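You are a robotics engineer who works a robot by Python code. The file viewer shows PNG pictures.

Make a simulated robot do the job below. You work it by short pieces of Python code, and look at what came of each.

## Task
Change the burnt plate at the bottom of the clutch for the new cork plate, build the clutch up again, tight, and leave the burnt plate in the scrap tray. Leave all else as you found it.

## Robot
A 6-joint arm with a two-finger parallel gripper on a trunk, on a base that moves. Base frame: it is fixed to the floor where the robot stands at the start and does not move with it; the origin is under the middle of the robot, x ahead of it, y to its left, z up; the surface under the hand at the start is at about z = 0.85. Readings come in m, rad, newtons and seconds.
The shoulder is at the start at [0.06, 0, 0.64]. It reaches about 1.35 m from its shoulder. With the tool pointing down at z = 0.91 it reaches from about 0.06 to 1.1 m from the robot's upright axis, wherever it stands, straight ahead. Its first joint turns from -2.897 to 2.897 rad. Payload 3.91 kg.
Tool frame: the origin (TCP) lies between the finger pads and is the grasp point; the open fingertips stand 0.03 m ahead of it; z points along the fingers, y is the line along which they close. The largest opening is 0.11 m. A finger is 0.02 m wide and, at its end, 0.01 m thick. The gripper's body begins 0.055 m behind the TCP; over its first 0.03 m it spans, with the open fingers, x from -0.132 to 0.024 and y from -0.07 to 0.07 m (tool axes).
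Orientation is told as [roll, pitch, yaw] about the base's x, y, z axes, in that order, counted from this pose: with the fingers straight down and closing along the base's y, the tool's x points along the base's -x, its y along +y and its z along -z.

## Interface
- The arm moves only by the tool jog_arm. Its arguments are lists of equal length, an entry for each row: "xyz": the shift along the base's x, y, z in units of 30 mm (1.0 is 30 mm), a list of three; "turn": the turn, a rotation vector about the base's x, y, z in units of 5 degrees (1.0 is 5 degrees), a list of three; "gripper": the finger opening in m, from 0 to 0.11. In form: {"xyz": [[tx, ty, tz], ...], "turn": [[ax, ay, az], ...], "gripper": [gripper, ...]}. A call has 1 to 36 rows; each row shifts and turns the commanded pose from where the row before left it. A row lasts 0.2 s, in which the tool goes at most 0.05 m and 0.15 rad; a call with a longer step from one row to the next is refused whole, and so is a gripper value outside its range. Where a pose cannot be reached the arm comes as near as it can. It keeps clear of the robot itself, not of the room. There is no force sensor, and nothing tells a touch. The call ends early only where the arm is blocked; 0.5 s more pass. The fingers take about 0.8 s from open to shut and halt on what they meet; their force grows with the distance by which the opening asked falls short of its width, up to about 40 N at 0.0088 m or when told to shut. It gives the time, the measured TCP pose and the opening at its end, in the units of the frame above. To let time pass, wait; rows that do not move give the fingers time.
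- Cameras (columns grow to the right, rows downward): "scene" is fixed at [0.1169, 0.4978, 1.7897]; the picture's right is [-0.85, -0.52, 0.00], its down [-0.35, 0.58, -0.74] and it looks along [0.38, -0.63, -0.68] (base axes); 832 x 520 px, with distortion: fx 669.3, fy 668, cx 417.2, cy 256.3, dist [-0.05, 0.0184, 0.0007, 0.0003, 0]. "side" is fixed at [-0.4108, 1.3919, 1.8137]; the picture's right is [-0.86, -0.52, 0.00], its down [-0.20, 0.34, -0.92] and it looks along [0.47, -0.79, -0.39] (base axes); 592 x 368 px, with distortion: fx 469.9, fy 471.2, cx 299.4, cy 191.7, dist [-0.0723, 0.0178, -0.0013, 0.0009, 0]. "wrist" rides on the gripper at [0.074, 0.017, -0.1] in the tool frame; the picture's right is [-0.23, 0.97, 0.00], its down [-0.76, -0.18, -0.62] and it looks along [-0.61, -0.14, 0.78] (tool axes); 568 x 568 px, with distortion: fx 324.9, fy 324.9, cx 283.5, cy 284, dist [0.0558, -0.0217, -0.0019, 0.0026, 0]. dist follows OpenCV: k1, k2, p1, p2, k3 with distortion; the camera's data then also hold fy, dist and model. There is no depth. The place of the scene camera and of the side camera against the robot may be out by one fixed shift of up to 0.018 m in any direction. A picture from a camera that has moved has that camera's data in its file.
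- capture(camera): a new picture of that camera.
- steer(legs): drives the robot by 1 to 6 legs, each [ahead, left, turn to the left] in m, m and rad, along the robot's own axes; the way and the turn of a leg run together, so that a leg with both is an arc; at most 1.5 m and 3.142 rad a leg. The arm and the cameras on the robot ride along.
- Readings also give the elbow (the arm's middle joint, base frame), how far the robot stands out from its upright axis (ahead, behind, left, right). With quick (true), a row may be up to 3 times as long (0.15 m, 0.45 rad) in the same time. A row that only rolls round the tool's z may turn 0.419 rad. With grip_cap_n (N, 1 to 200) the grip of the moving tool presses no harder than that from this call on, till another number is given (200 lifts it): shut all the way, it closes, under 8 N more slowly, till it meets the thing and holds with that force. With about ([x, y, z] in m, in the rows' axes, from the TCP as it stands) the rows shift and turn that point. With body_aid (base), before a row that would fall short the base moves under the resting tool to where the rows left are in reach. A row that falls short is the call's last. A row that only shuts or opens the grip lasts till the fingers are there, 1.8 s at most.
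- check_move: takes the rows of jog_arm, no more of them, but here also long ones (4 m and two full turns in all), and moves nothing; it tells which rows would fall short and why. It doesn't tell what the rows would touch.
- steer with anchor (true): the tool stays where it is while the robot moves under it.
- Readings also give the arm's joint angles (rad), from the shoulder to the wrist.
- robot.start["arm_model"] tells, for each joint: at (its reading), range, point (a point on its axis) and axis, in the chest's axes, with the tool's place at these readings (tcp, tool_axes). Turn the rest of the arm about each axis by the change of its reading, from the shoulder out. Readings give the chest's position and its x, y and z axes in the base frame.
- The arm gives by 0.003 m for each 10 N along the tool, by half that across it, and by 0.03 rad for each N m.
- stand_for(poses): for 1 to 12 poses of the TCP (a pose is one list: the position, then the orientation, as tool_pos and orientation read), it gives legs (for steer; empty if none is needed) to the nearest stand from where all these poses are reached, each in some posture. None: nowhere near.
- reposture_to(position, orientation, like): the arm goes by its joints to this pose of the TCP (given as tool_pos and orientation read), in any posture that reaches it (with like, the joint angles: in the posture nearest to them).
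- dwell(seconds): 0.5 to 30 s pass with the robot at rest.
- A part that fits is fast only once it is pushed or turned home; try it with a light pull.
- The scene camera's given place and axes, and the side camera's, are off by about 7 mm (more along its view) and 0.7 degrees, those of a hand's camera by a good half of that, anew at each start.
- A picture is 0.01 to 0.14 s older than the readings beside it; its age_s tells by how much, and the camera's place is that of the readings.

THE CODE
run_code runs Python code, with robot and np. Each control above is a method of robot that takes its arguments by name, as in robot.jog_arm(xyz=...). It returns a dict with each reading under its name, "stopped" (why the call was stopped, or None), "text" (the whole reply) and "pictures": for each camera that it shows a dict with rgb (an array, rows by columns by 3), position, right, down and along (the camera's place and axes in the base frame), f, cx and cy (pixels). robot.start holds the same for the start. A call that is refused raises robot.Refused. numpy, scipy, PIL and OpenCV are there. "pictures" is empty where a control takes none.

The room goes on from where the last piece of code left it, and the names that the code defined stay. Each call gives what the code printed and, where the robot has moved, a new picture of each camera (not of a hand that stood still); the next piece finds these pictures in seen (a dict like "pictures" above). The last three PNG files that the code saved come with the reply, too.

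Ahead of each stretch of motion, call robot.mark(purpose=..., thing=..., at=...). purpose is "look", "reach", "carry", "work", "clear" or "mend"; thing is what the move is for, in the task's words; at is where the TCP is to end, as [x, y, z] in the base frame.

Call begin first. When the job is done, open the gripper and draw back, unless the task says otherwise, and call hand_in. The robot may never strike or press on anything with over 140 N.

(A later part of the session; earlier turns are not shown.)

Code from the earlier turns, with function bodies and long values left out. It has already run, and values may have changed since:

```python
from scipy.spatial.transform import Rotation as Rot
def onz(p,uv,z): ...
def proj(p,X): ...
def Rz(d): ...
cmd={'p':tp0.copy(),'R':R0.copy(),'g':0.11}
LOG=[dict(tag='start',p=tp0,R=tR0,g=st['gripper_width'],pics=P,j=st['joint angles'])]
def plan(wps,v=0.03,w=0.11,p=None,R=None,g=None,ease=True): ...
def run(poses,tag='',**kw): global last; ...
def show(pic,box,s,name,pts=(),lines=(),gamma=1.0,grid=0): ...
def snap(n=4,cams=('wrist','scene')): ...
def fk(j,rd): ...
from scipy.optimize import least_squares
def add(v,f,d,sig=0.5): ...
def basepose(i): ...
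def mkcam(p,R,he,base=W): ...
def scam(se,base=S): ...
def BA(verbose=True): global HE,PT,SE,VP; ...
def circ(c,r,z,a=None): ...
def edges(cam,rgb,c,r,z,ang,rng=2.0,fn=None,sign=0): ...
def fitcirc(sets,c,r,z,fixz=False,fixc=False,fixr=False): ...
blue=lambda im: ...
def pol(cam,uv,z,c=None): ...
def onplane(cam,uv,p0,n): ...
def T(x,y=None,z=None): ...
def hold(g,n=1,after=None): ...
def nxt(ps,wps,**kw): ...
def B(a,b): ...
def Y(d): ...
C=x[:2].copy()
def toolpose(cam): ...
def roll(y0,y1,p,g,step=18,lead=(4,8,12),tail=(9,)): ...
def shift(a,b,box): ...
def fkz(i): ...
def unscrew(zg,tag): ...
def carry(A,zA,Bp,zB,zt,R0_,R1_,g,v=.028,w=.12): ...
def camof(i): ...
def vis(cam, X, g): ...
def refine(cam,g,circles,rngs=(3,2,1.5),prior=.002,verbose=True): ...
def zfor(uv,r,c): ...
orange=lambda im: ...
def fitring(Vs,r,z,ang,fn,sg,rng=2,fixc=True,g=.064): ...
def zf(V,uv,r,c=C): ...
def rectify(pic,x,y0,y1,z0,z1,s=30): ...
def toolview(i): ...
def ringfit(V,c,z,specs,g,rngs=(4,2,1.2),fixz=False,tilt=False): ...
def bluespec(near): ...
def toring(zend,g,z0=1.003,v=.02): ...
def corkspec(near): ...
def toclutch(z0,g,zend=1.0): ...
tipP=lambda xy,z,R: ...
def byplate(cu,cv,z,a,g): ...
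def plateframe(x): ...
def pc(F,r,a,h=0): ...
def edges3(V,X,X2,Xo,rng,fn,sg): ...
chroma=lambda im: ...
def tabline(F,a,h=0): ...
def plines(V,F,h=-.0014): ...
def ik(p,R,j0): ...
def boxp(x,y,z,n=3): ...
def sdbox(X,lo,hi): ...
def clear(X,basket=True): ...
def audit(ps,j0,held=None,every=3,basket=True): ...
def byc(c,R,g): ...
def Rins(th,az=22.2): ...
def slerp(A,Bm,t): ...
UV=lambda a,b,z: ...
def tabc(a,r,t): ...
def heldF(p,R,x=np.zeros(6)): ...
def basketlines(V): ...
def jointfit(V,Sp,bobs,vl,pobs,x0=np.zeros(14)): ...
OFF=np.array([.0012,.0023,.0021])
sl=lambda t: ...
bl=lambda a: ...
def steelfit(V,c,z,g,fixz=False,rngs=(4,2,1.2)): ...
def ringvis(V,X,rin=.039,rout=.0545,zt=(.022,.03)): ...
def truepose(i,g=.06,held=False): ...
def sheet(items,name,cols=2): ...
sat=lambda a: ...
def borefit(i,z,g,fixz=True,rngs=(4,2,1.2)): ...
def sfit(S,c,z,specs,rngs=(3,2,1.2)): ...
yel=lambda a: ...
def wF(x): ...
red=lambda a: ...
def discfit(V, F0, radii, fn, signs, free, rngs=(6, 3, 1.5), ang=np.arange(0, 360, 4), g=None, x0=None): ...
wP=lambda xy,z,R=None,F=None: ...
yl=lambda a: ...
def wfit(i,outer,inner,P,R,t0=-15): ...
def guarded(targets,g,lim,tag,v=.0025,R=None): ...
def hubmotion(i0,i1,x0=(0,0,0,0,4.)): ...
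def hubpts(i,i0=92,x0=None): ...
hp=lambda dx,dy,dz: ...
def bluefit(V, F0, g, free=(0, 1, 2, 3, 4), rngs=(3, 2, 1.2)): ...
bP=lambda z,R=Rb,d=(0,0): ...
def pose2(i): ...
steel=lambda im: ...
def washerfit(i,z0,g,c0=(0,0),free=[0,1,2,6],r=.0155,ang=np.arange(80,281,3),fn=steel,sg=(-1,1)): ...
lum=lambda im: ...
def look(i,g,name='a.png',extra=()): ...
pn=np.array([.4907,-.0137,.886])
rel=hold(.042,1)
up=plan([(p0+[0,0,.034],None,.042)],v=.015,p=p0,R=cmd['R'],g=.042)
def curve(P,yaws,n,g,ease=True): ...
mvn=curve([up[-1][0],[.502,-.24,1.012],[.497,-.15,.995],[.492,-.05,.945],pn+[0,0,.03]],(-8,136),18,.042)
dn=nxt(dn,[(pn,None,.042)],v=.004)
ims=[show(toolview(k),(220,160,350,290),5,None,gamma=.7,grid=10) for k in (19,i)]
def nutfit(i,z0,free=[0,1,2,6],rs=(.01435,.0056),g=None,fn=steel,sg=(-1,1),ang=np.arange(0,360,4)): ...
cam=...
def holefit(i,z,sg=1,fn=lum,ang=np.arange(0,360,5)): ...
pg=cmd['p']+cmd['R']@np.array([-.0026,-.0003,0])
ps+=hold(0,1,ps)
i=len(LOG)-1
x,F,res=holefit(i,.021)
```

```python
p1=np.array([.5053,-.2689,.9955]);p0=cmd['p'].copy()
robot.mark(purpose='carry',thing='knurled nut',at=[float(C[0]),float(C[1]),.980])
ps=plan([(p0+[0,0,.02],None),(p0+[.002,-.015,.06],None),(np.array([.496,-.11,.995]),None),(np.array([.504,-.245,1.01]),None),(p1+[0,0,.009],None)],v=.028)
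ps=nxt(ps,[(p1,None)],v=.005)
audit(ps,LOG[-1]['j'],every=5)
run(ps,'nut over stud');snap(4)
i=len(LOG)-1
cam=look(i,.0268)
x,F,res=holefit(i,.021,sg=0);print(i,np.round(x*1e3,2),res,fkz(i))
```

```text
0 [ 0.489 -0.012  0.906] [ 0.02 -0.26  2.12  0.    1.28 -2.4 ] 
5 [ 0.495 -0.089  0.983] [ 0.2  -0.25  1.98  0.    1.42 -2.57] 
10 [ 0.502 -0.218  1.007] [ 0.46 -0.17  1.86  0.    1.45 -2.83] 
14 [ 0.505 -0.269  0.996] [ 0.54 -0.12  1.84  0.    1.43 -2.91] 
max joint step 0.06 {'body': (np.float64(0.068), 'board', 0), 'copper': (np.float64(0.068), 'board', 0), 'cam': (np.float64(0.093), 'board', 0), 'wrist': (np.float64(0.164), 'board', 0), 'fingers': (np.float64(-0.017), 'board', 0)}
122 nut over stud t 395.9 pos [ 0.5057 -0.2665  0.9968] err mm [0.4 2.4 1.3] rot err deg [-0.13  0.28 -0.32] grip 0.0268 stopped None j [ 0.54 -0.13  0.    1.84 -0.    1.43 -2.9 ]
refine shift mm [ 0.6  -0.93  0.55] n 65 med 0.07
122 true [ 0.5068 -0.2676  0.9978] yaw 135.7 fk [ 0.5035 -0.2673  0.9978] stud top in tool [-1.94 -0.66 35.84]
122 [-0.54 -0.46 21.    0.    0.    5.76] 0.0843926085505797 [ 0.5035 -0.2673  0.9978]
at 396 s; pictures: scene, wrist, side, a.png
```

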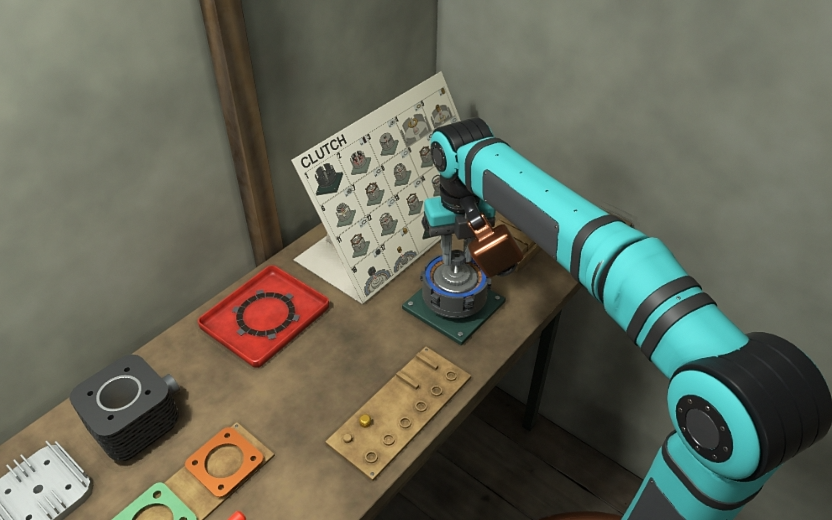

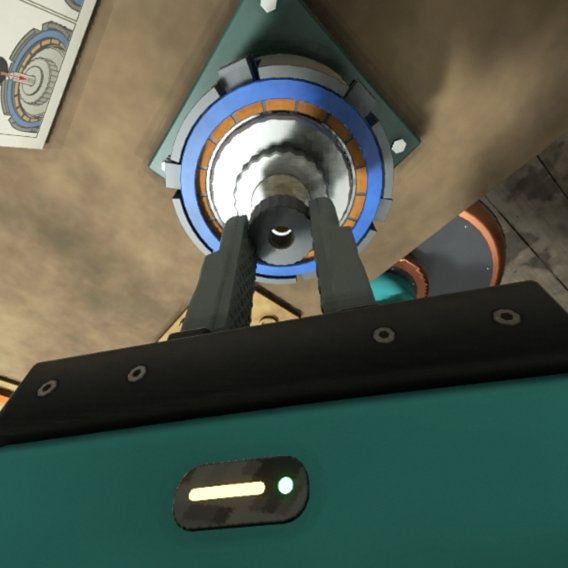

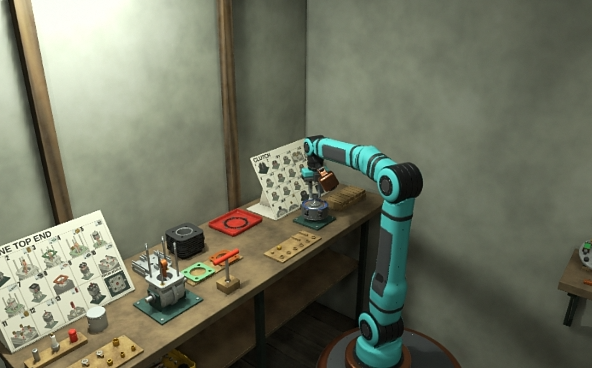

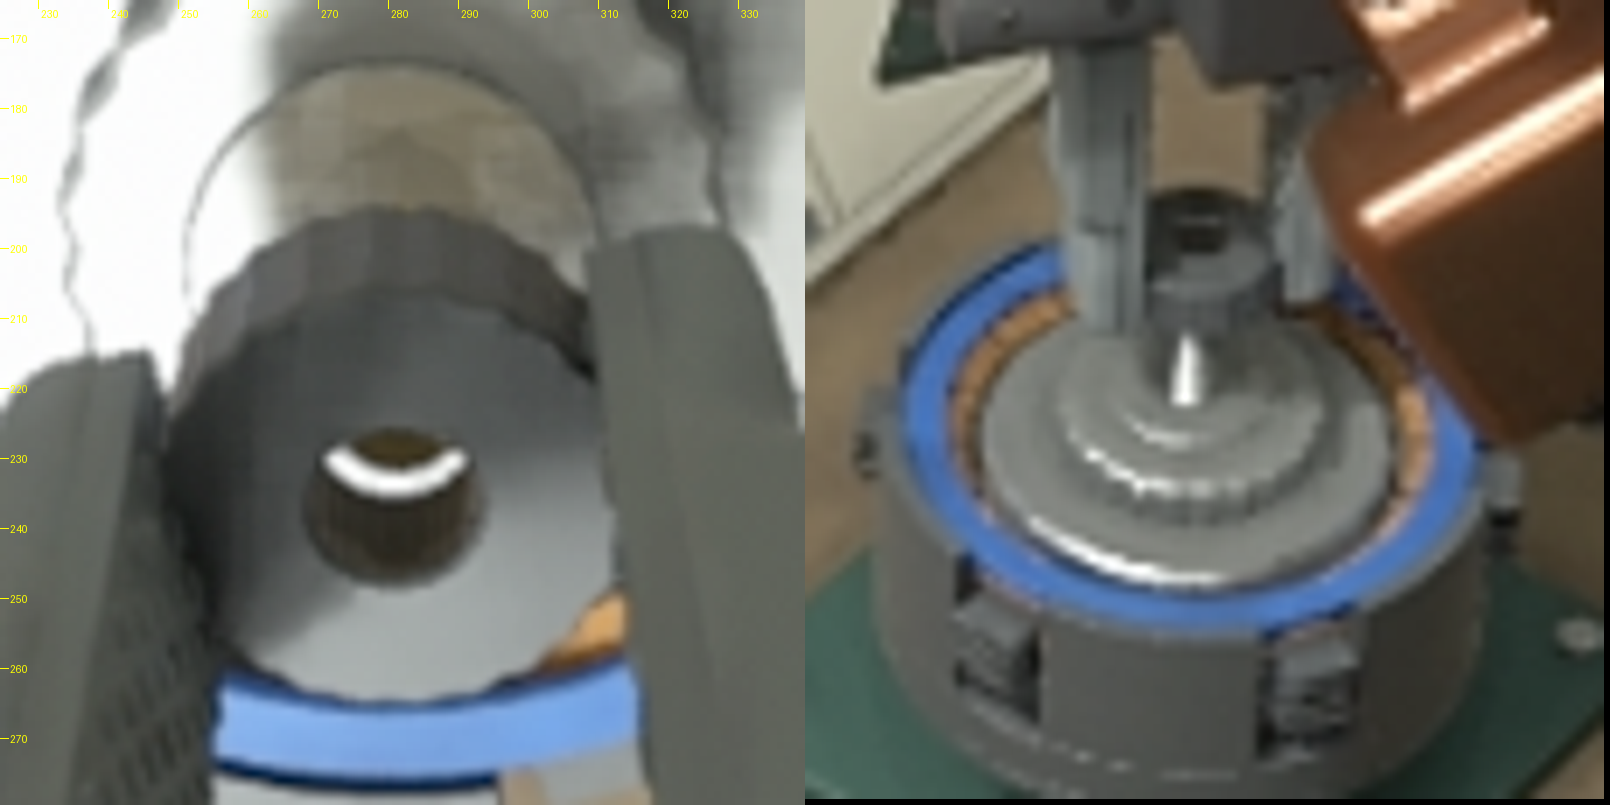

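```python
q=np.array([.5044,-.2678,.9945])
run([(q,cmd['R'].copy(),0),(q-[0,0,.001],cmd['R'].copy(),0)]+plan([(np.r_[q[:2],.9875],None,0)],v=.002,p=q-[0,0,.001]),'nut on stud');e=fkz(-1)-cmd['p'];print(fkz(-1),e)
if e[2]<.0045:
    guarded([np.r_[q[:2],.9765]],0,.006,'nut to thread',v=.003)
snap(4);i=len(LOG)-1
cam=look(i,.0268)
x,F,res=holefit(i,.021,sg=0);print(i,np.round(x*1e3,2),res,fkz(i))
```

```text
123 nut on stud t 397.7 pos [ 0.5048 -0.2653  0.9881] err mm [0.4 2.5 0.6] rot err deg [-0.21  0.2  -0.32] grip 0.0268 stopped None j [ 0.54 -0.13  0.    1.86 -0.    1.42 -2.9 ]
[ 0.5025 -0.2662  0.9906] [-0.0019  0.0016  0.0031]
124 nut to thread 0 t 399.1 pos [ 0.5058 -0.2647  0.9774] err mm [1.4 3.1 0.9] rot err deg [-0.04  0.2  -0.32] grip 0.0268 stopped None j [ 0.54 -0.13  0.    1.87 -0.    1.4  -2.9 ]
  fk [ 0.5024 -0.2661  0.9792] lag [-0.002   0.0017  0.0027]
refine shift mm [ 0.13 -0.74  0.55] n 65 med 0.11
124 true [ 0.5056 -0.266   0.9785] yaw 135.6 fk [ 0.5024 -0.2661  0.9792] stud top in tool [ 0.03 -0.21 16.45]
124 [-0.95 -0.33 21.    0.    0.    5.29] 0.1529807678952405 [ 0.5024 -0.2661  0.9792]
at 399 s; pictures: scene, wrist, side, a.png
```

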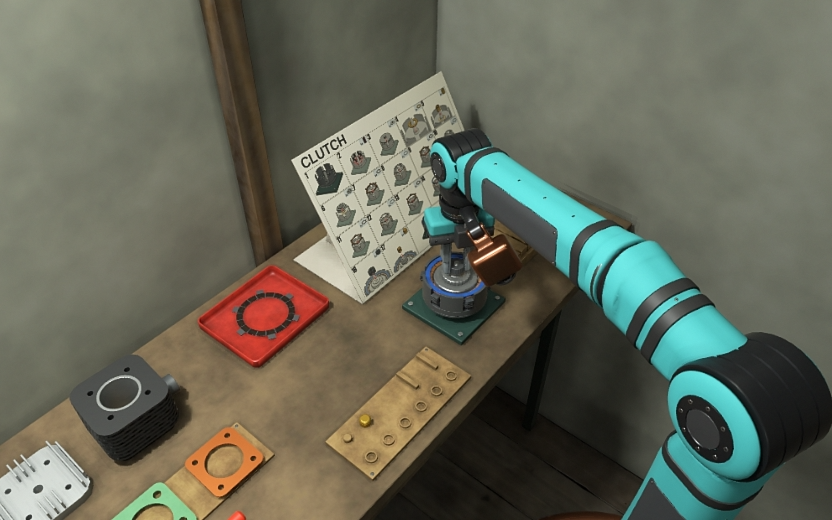

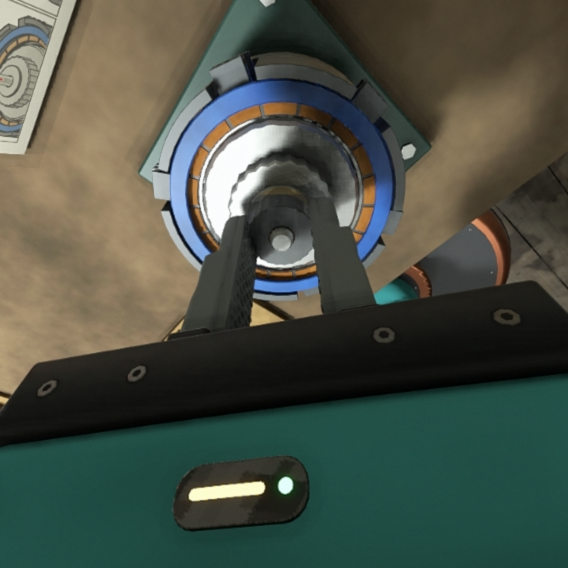

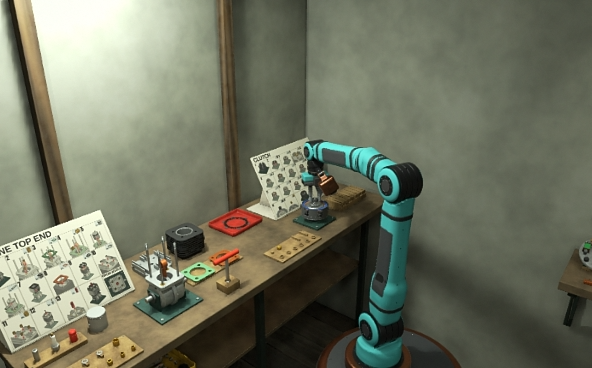

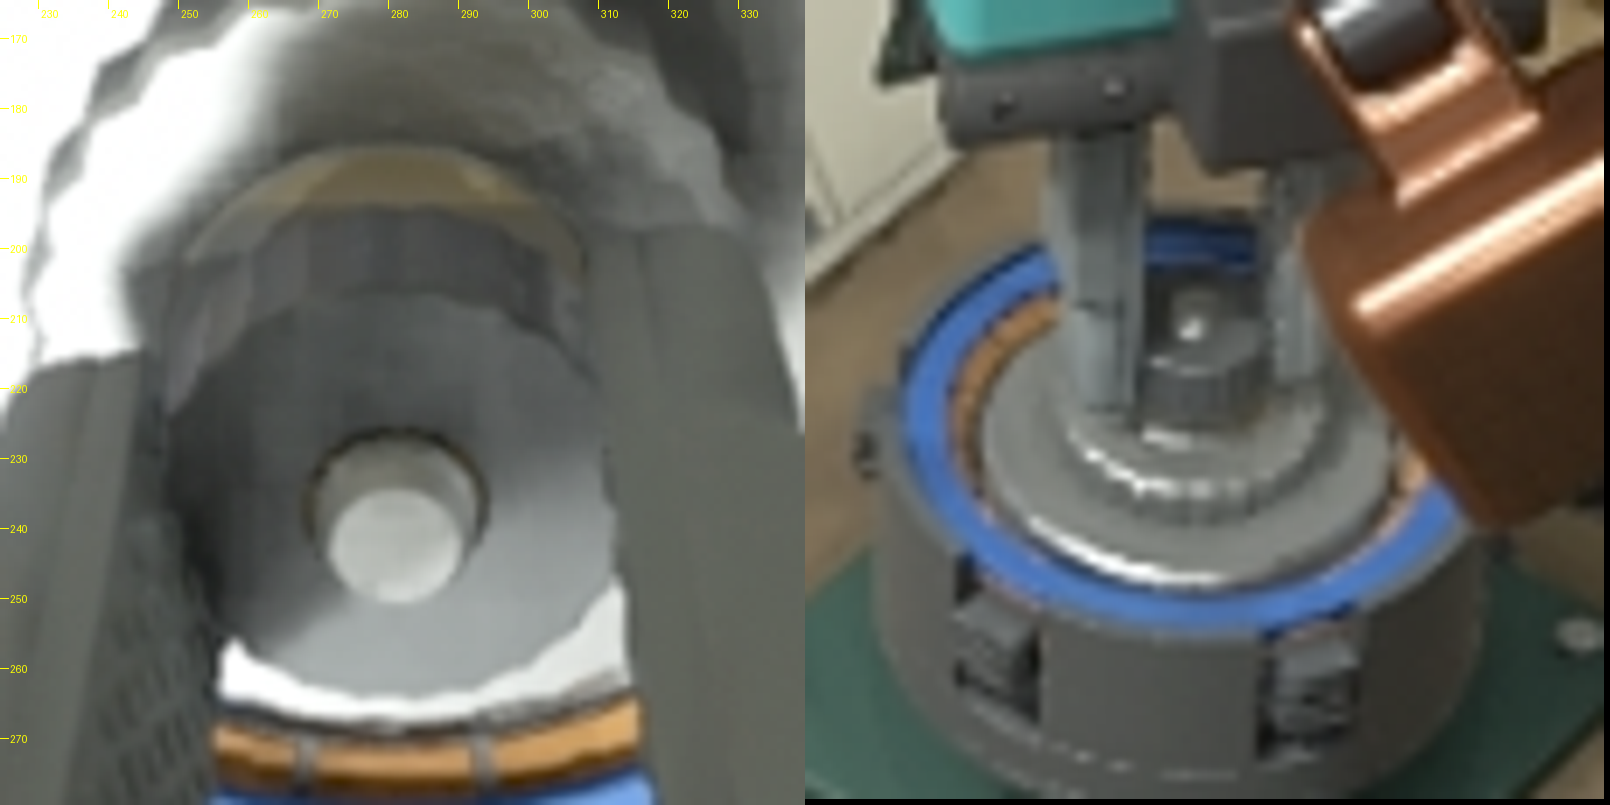

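```python
CT=np.array([.5045,-.2680])
robot.mark(purpose='work',thing='knurled nut',at=[float(C[0]),float(C[1]),.977])
z0=cmd['p'][2];zq=.9735
ps=[(np.r_[CT,(z0+zq)/2],Y(133),0),(np.r_[CT,zq],Y(126),0)]+roll(126,-188,np.r_[CT,zq],0,step=21,lead=(12,),tail=(10,))
run(ps,'screw 1');snap(3);i=len(LOG)-1
cam=look(i,.0268)
```

```text
125 screw 1 t 403.2 pos [ 0.5045 -0.2656  0.9761] err mm [0.  2.4 2.6] rot err deg [-0.2   0.2  -0.17] grip 0.0268 stopped None j [ 0.54 -0.13  0.    1.88 -0.    1.39  2.75]
refine shift mm [ 0.55 -0.07  1.14] n 68 med 0.07
125 true [ 0.5057 -0.2659  0.9771] yaw 171.8 fk [ 0.5027 -0.2656  0.977 ] stud top in tool [ 0.11 -0.15 15.13]
at 403 s; pictures: scene, wrist, side, a.png
```

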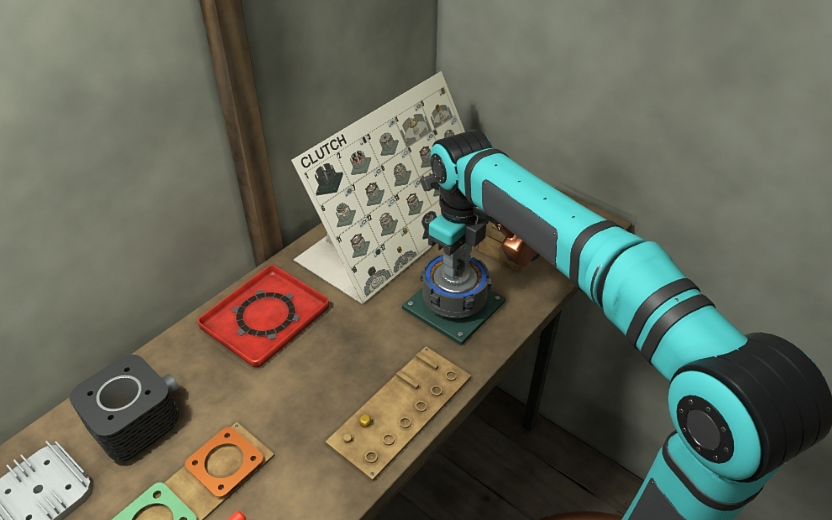

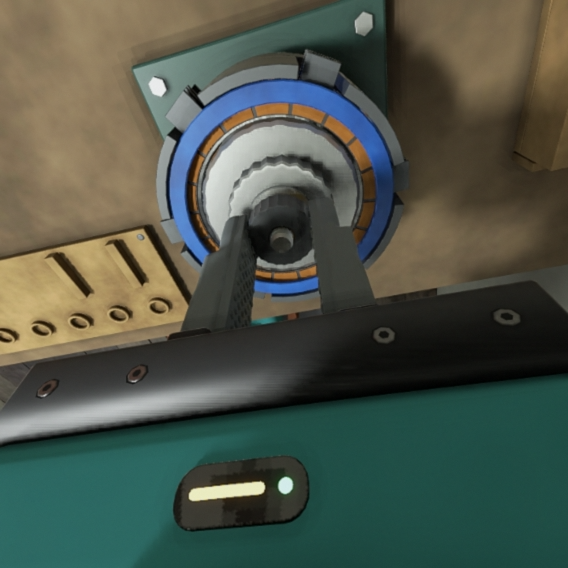

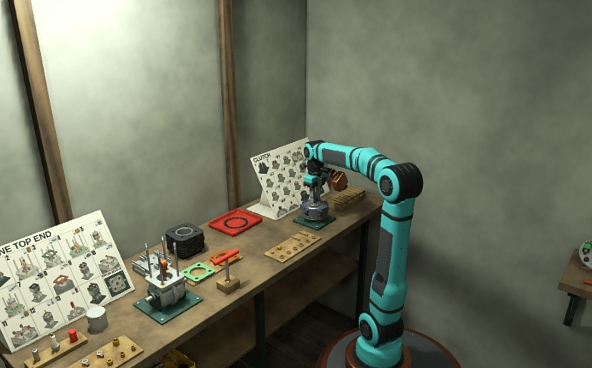

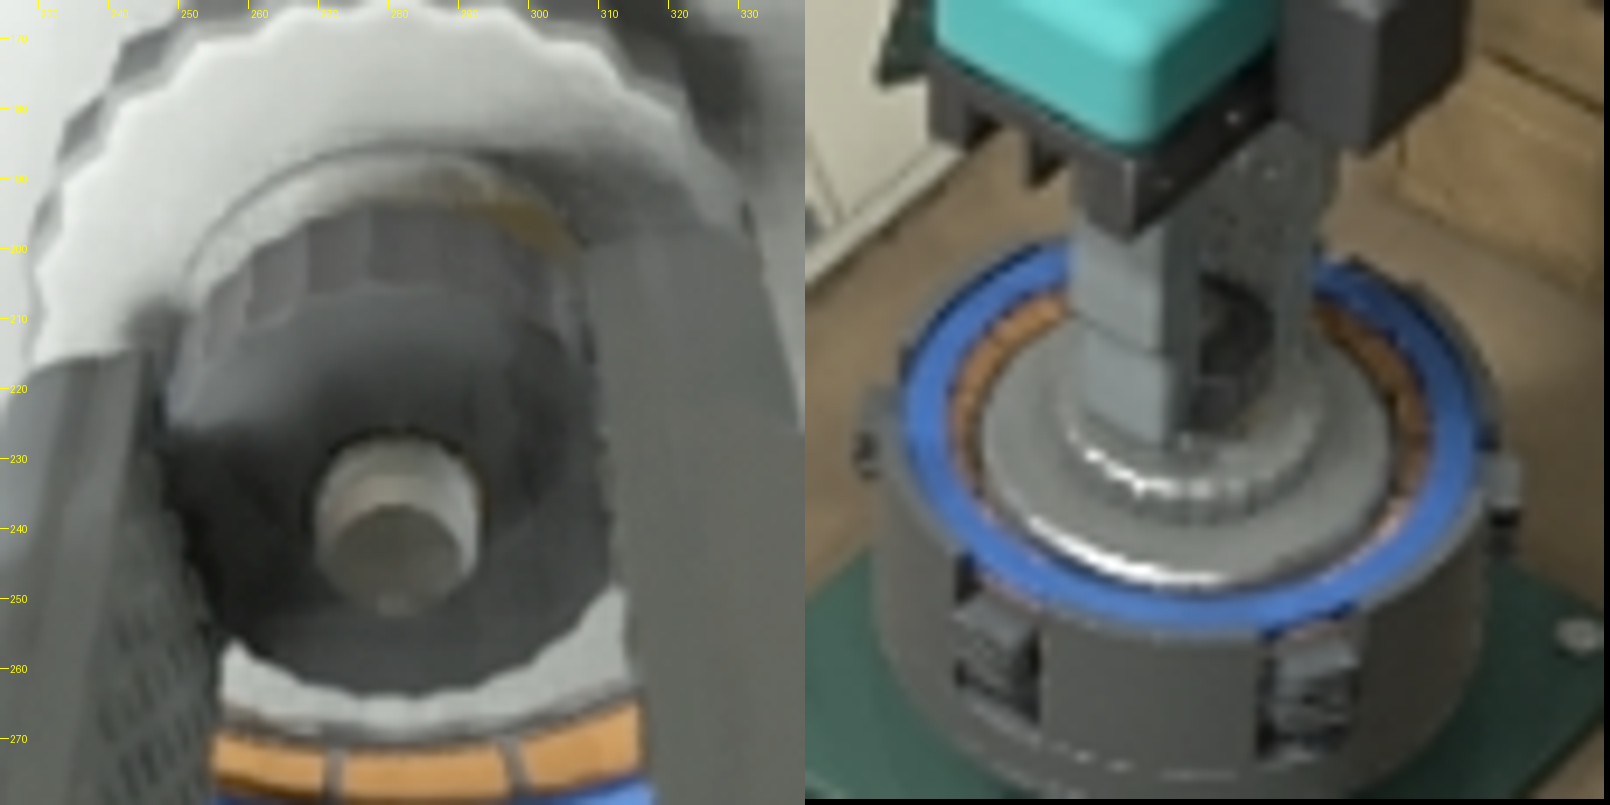

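```python
def nuttop(i,g,verbose=True):
    cam=truepose(i,g);p,R=toolpose(cam)
    # far edge of the nut's top face and hole, centred on the clutch axis
    out=[]
    for r,ang,fn,sg in ((.0057,np.arange(-70,71,5),lum,0),):
        z=p[2]-.0205
        for rg in (2.5,1.5):
            az=np.degrees(np.arctan2(R[1,0],R[0,0]))+ang
            uv=edges(cam,cam['rgb'],C,r,z,az,rg,fn,sg)
            z=least_squares(lambda x:(np.linalg.norm(onz(cam,uv,x[0])[:,:2]-C,axis=1)-r)/.0002,[z],loss='cauchy',x_scale=.001).x[0]
        out.append(z)
    return p[2],out
def screw(ztop,tag,y1=-188,step=21):
    zg=ztop+.0215-.0025;p=np.r_[CT,zg];q=np.r_[CT,zg-.002];p0=cmd['p'].copy()
    y0=np.degrees(np.arctan2(-cmd['R'][1,0],-cmd['R'][0,0]));y0=y0-360 if y0>140 else y0
    ps=hold(.04,1)+[(p,Y(y0+8),.04)]+roll(y0+8,136,p,.04,step=23,lead=(16,),tail=(12,))+[(p,Y(136),0)]
    run(ps,tag+' regrip')
    ps=[((p+q)/2,Y(131),0),(q,Y(123),0)]+roll(123,y1,q,0,step=step,lead=(14,),tail=(10,))
    run(ps,tag);snap(3)
    print('down mm',(fkz(-1)-fkz(-2))*1e3)
screw(.9574,'screw 2')
i=len(LOG)-1;cam=look(i,.0268)
for k,g in ((8,.0289),(124,.0268),(125,.0268),(i,.0268)): print(k,nuttop(k,g))
```

```text
126 screw 2 regrip t 407.8 pos [ 0.5046 -0.2663  0.9793] err mm [0.1 1.7 2.9] rot err deg [-0.04  0.28 -0.32] grip 0.0278 stopped None j [ 0.54 -0.13  0.    1.87 -0.    1.4  -2.91]
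127 screw 2 t 412.0 pos [ 0.5061 -0.2652  0.9757] err mm [1.6 2.8 1.3] rot err deg [-0.26  0.21 -0.57] grip 0.0272 stopped None j [ 0.54 -0.13  0.    1.88 -0.    1.4   2.75]
down mm [-0.2561  0.682  -1.639 ]
refine shift mm [ 0.38 -0.43  0.73] n 67 med 0.07
127 true [ 0.506  -0.266   0.9772] yaw 171.4 fk [ 0.5028 -0.2656  0.9781] stud top in tool [-0.18 -0.13 15.19]
refine shift mm [ 0.19 -0.61 -0.25] n 65 med 0.08
8 (np.float64(0.9718981348554572), [np.float64(0.9519692585092068)])
refine shift mm [ 0.13 -0.74  0.55] n 65 med 0.11
124 (np.float64(0.9784541374210921), [np.float64(0.9600150920880904)])
refine shift mm [ 0.55 -0.07  1.14] n 68 med 0.07
125 (np.float64(0.9771355388469659), [np.float64(0.9588328200318826)])
refine shift mm [ 0.38 -0.43  0.73] n 67 med 0.07
127 (np.float64(0.9771849059124151), [np.float64(0.9573042668939598)])
at 412 s; pictures: scene, wrist, side, a.png
```

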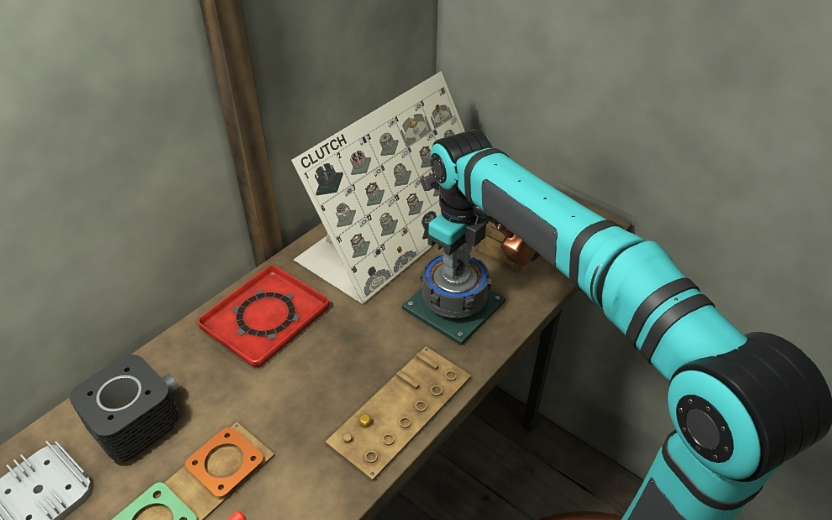

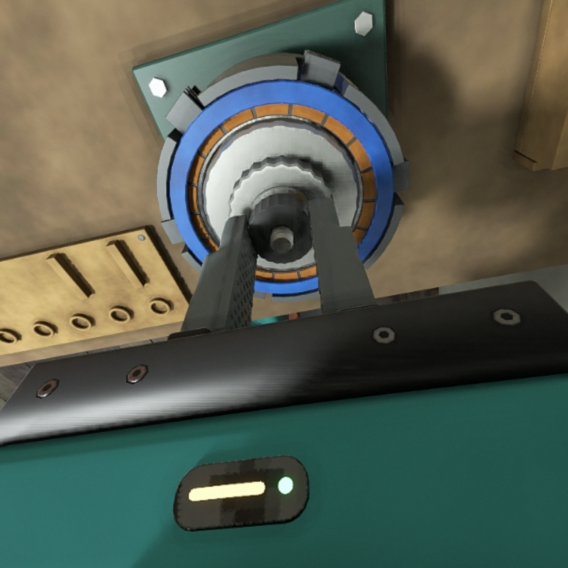

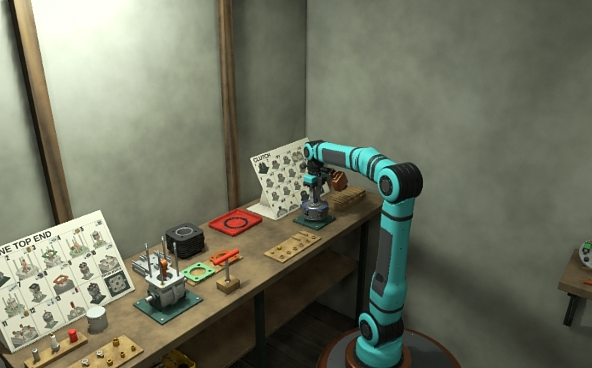

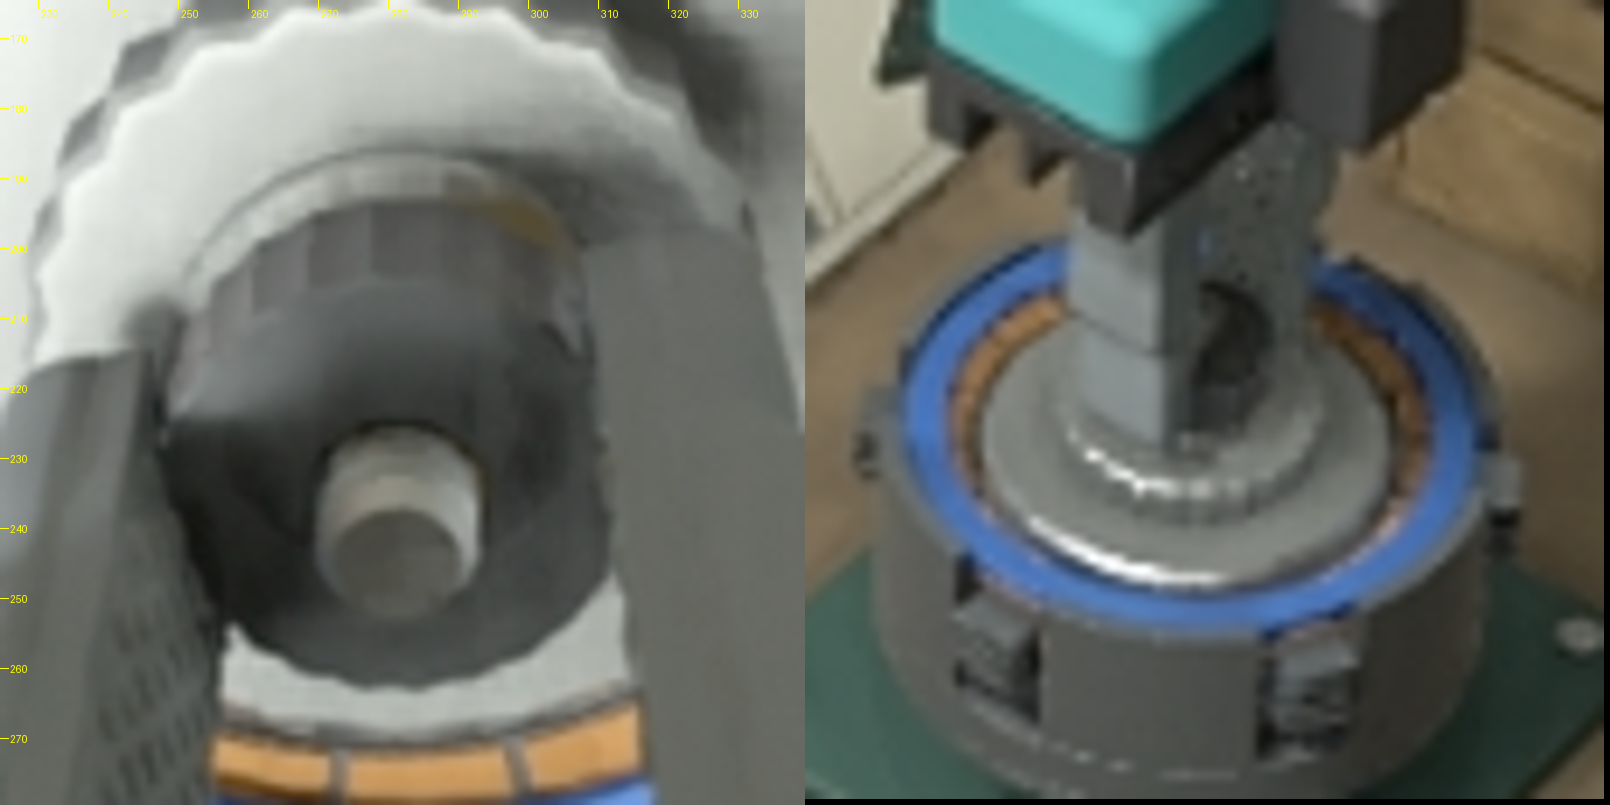

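```python
screw(.9561,'screw 3')
i=len(LOG)-1;cam=look(i,.0268,extra=[show(toolview(8),(225,165,340,280),7,None,gamma=.7,grid=10)])
print(nuttop(i,.0268))
```

```text
128 screw 3 regrip t 416.5 pos [ 0.5062 -0.2654  0.9762] err mm [1.7 2.6 1.1] rot err deg [ 0.08  0.08 -0.38] grip 0.028 stopped None j [ 0.54 -0.13  0.    1.87  0.    1.4  -2.91]
129 screw 3 t 420.6 pos [ 0.5058 -0.2667  0.9749] err mm [1.3 1.3 1.8] rot err deg [-0.15  0.14 -0.28] grip 0.027 stopped None j [ 0.54 -0.13  0.    1.88 -0.    1.39  2.75]
down mm [-0.0918 -0.2516 -3.2208]
refine shift mm [ 0.11 -0.06  1.09] n 67 med 0.06
129 true [ 0.5059 -0.266   0.9762] yaw 171.6 fk [ 0.5031 -0.2663  0.976 ] stud top in tool [-0.13 -0.11 14.15]
refine shift mm [ 0.11 -0.06  1.09] n 67 med 0.06
(np.float64(0.9761523700767641), [np.float64(0.9569510482066274)])
at 421 s; pictures: scene, wrist, side, a.png
```

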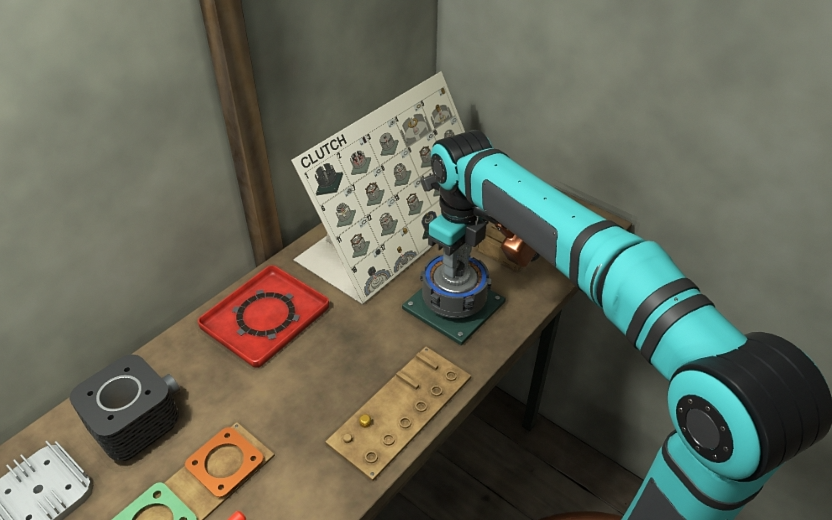

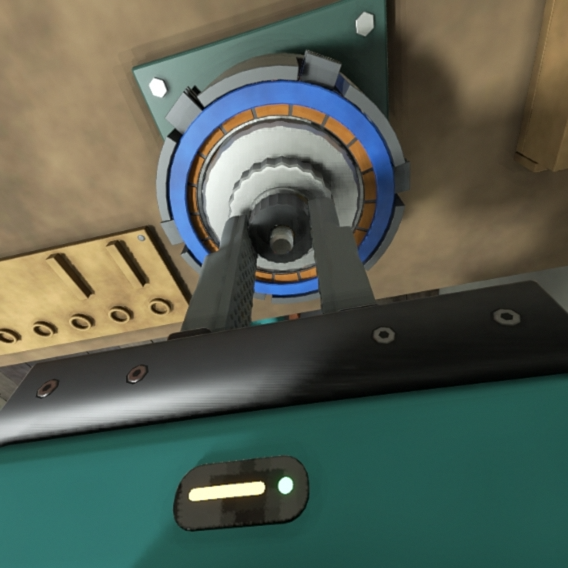

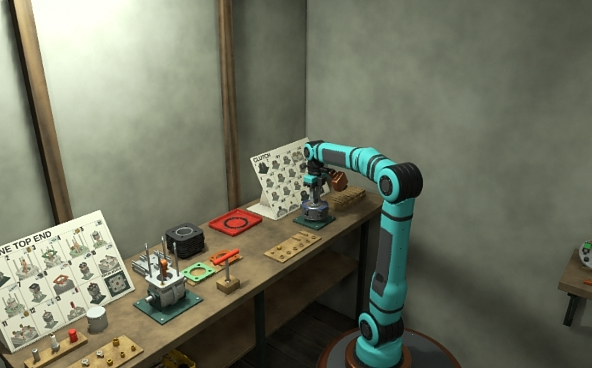

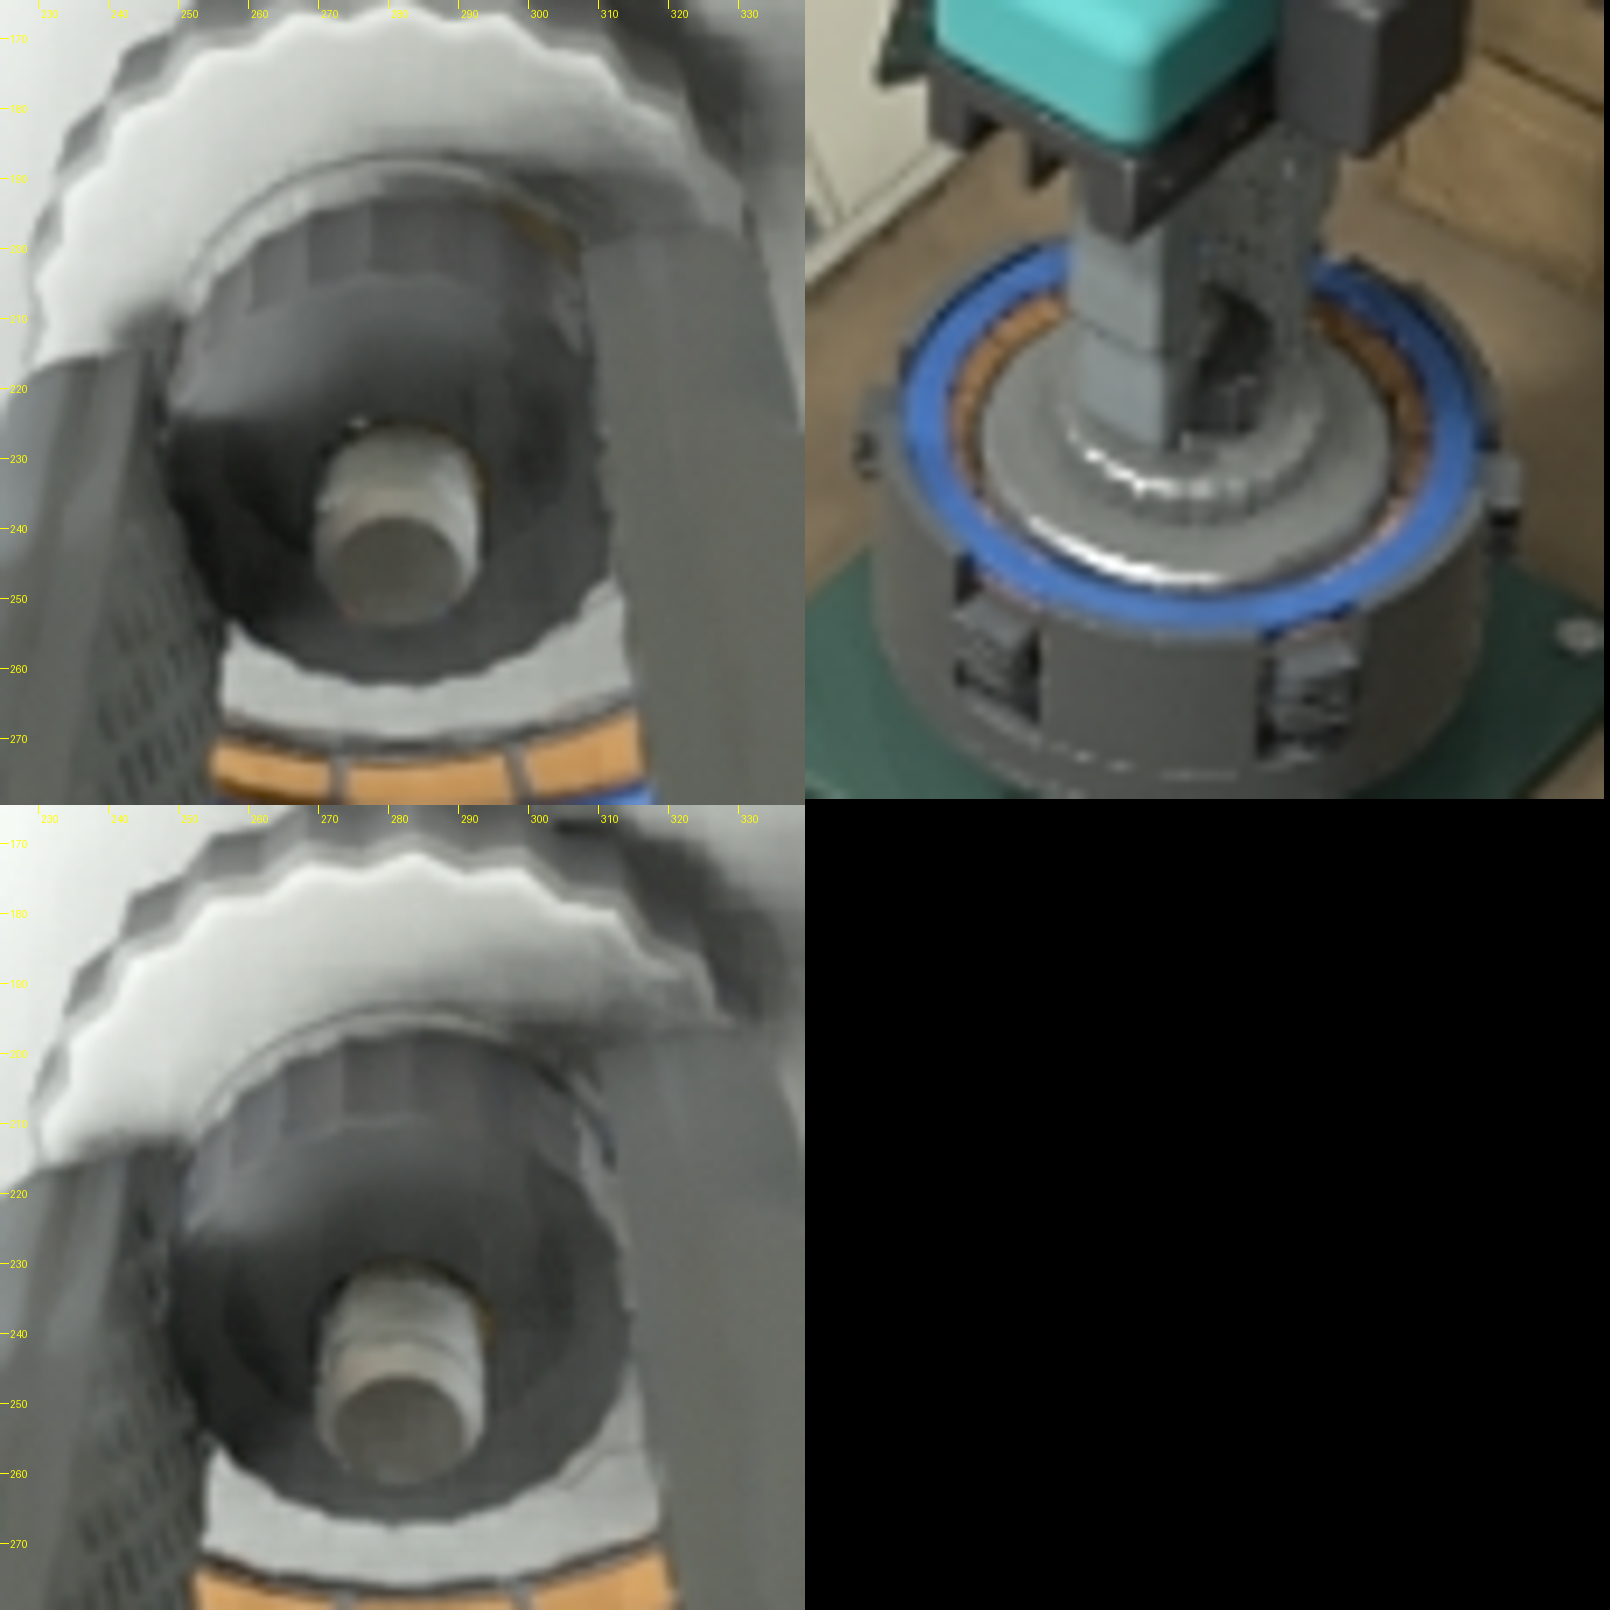

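```python
import io,contextlib
def quiet(f,*a,**k):
    with contextlib.redirect_stdout(io.StringIO()): return f(*a,**k)
def nutz(i,g,z=None):
    cam=quiet(truepose,i,g);p,R=toolpose(cam);az0=np.degrees(np.arctan2(R[1,0],R[0,0]))
    res=[]
    for r,ang,zz,sg in ((.0143,np.arange(135,235,1.5),p[2]-.0205,1),(.0143,np.arange(-35,25,1.5),p[2]-.031,1)):
        z=zz
        for rg in (3.5,2,2):
            uv=edges(cam,cam['rgb'],C,r,z,az0+ang,rg,lum,sg)
            z=least_squares(lambda x:(np.linalg.norm(onz(cam,uv,x[0])[:,:2]-C,axis=1)-r)/.0004,[z],loss='soft_l1',x_scale=.001).x[0]
        res.append(z)
    return np.round(res,5)
for k,g in ((8,.0289),(125,.0268),(127,.0272),(129,.027)): print(k,nutz(k,g))
print('yaw 136')
for k,g in ((9,.0289),(12,.0283),(14,.027),(16,.027),(124,.0268)): print(k,nutz(k,g))
```

```text
8 [0.9527 0.939 ]
125 [0.9573 0.9434]
127 [0.9559 0.9425]
129 [0.9546 0.9415]
yaw 136
9 [0.9538 0.9383]
12 [0.9551 0.9416]
14 [0.9566 0.9428]
16 [0.9579 0.9442]
124 [0.9586 0.9446]
at 421 s; pictures: none, as the robot has not moved
```

```python
screw(.9546,'screw 4')
i=len(LOG)-1;cam=look(i,.027)
print(nutz(i,.027))
```

```text
130 screw 4 regrip t 425.2 pos [ 0.506  -0.2666  0.9745] err mm [1.5 1.4 0.9] rot err deg [-0.08  0.24 -0.44] grip 0.0281 stopped None j [ 0.54 -0.13  0.    1.88 -0.    1.4  -2.9 ]
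131 screw 4 t 429.3 pos [ 0.5049 -0.2646  0.9734] err mm [0.4 3.4 1.8] rot err deg [-0.24  0.32 -0.28] grip 0.0269 stopped None j [ 0.54 -0.13  0.    1.88 -0.    1.39  2.75]
down mm [ 0.2154  0.4028 -0.6054]
refine shift mm [ 0.75 -0.76  0.75] n 66 med 0.08
131 true [ 0.506  -0.266   0.9744] yaw 171.7 fk [ 0.5029 -0.2657  0.9754] stud top in tool [-0.27 -0.12 12.37]
[0.9533 0.9402]
at 429 s; pictures: scene, wrist, side, a.png
```

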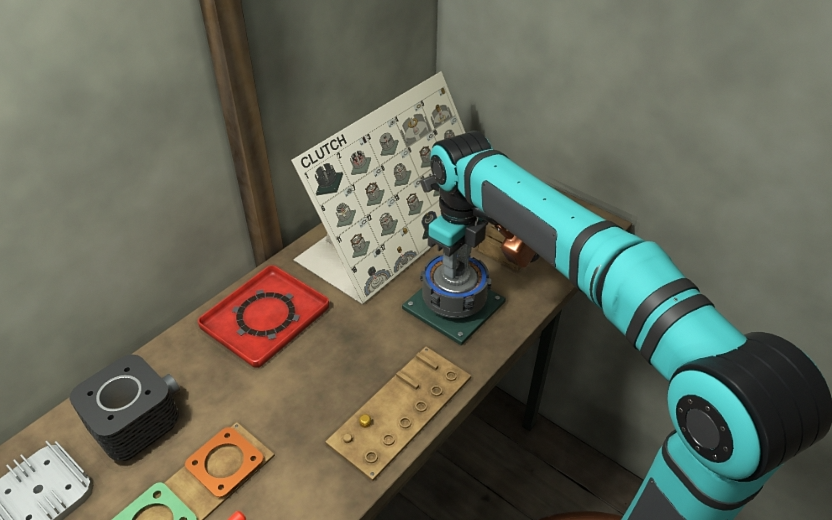

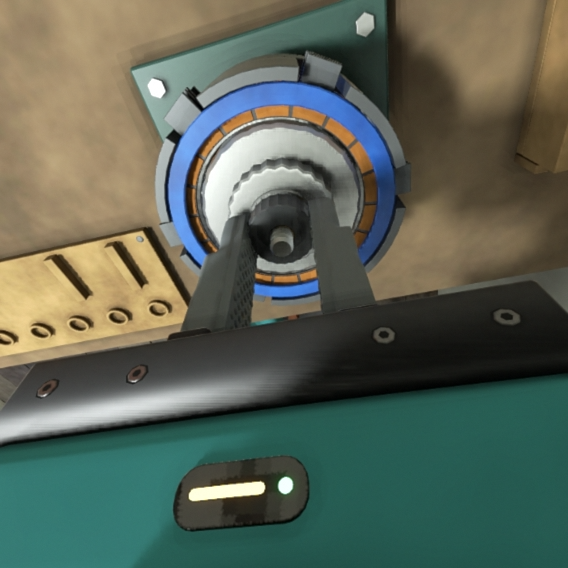

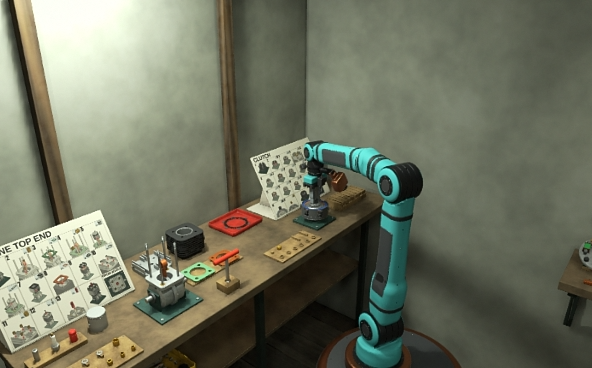

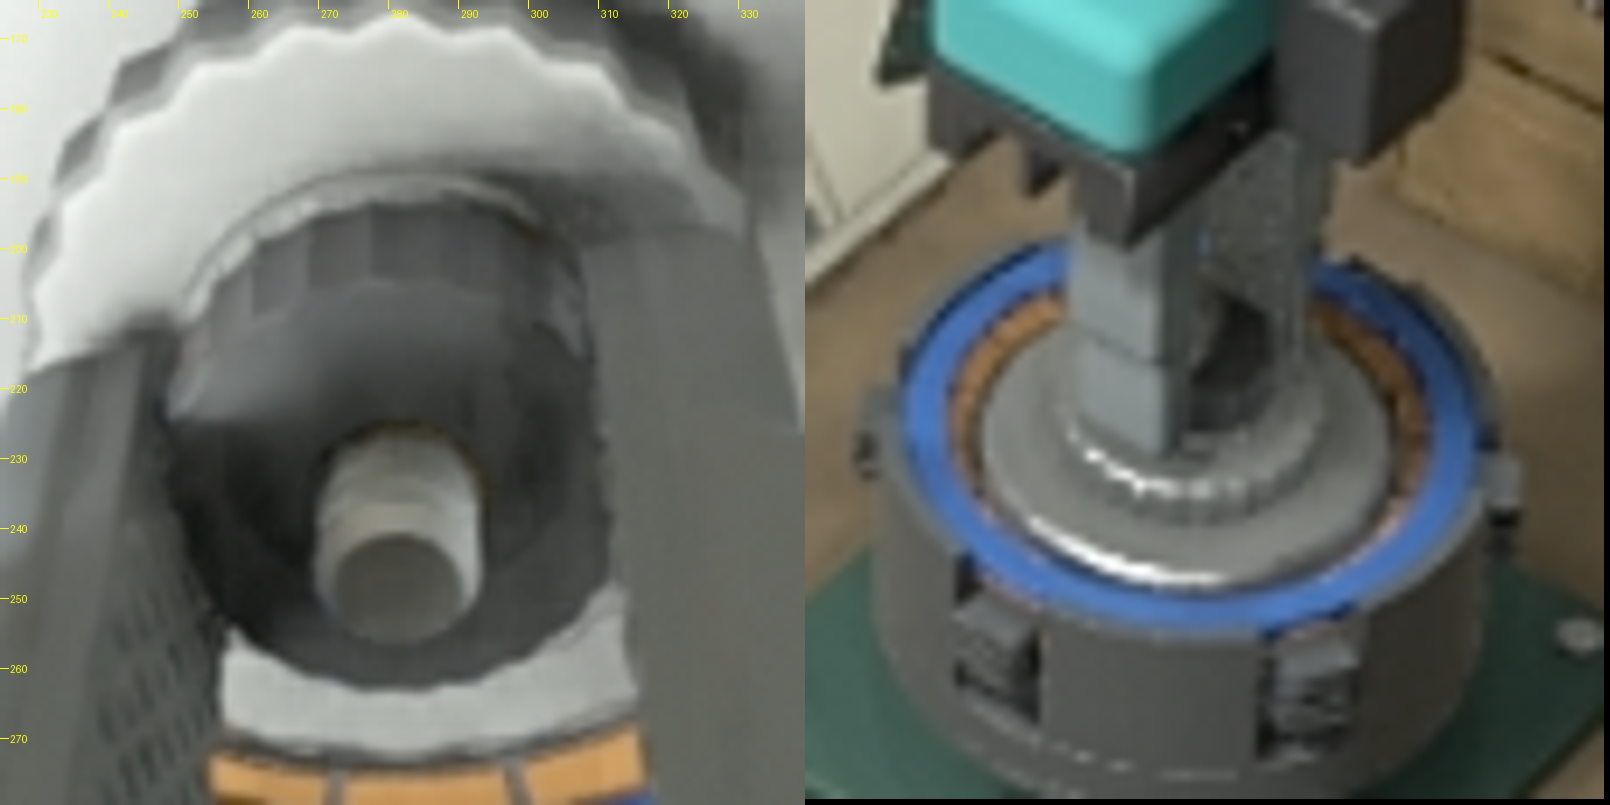

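```python
screw(.9533,'screw 5',y1=-28,step=18)
i=len(LOG)-1;cam=look(i,.027)
print(nutz(i,.027))
def yawlag(i):
    Rf=fk(LOG[i]['j'],robot.start)[1]
    return np.degrees(Rot.from_matrix(LOG[i]['R']@LOG[i]['cR'].T).as_rotvec()[2]).round(2),np.degrees(Rot.from_matrix(Rf@LOG[i]['cR'].T).as_rotvec()[2]).round(2)
for k in range(124,i+1): print(k,LOG[k]['tag'],yawlag(k),LOG[k]['g'])
```

```text
132 screw 5 regrip t 433.9 pos [ 0.5049 -0.2646  0.9736] err mm [0.4 3.4 1.3] rot err deg [ 0.08  0.08 -0.38] grip 0.0279 stopped None j [ 0.54 -0.13  0.    1.88  0.    1.39 -2.91]
133 screw 5 t 436.8 pos [ 0.5063 -0.2661  0.9739] err mm [1.8 1.9 3.6] rot err deg [-0.18 -0.1   0.04] grip 0.027 stopped None j [ 0.54 -0.13  0.    1.88 -0.    1.38 -0.05]
down mm [ 0.5288  0.2886 -0.6036]
refine shift mm [-0.11 -0.07  0.3 ] n 58 med 0.05
133 true [ 0.506  -0.2658  0.9737] yaw -27.9 fk [ 0.5032 -0.2664  0.9743] stud top in tool [ 0.19 -0.19 11.67]
[0.9525 0.9394]
124 nut to thread 0 (np.float64(-0.32), np.float64(-0.41)) 0.0268
125 screw 1 (np.float64(-0.17), np.float64(-0.28)) 0.0268
126 screw 2 regrip (np.float64(-0.32), np.float64(-0.3)) 0.0278
127 screw 2 (np.float64(-0.57), np.float64(-0.45)) 0.0272
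128 screw 3 regrip (np.float64(-0.38), np.float64(-0.4)) 0.028
129 screw 3 (np.float64(-0.28), np.float64(-0.42)) 0.027
130 screw 4 regrip (np.float64(-0.44), np.float64(-0.42)) 0.0281
131 screw 4 (np.float64(-0.28), np.float64(-0.28)) 0.0269
132 screw 5 regrip (np.float64(-0.38), np.float64(-0.52)) 0.0279
133 screw 5 (np.float64(0.04), np.float64(0.18)) 0.027
at 437 s; pictures: scene, wrist, side, a.png
```

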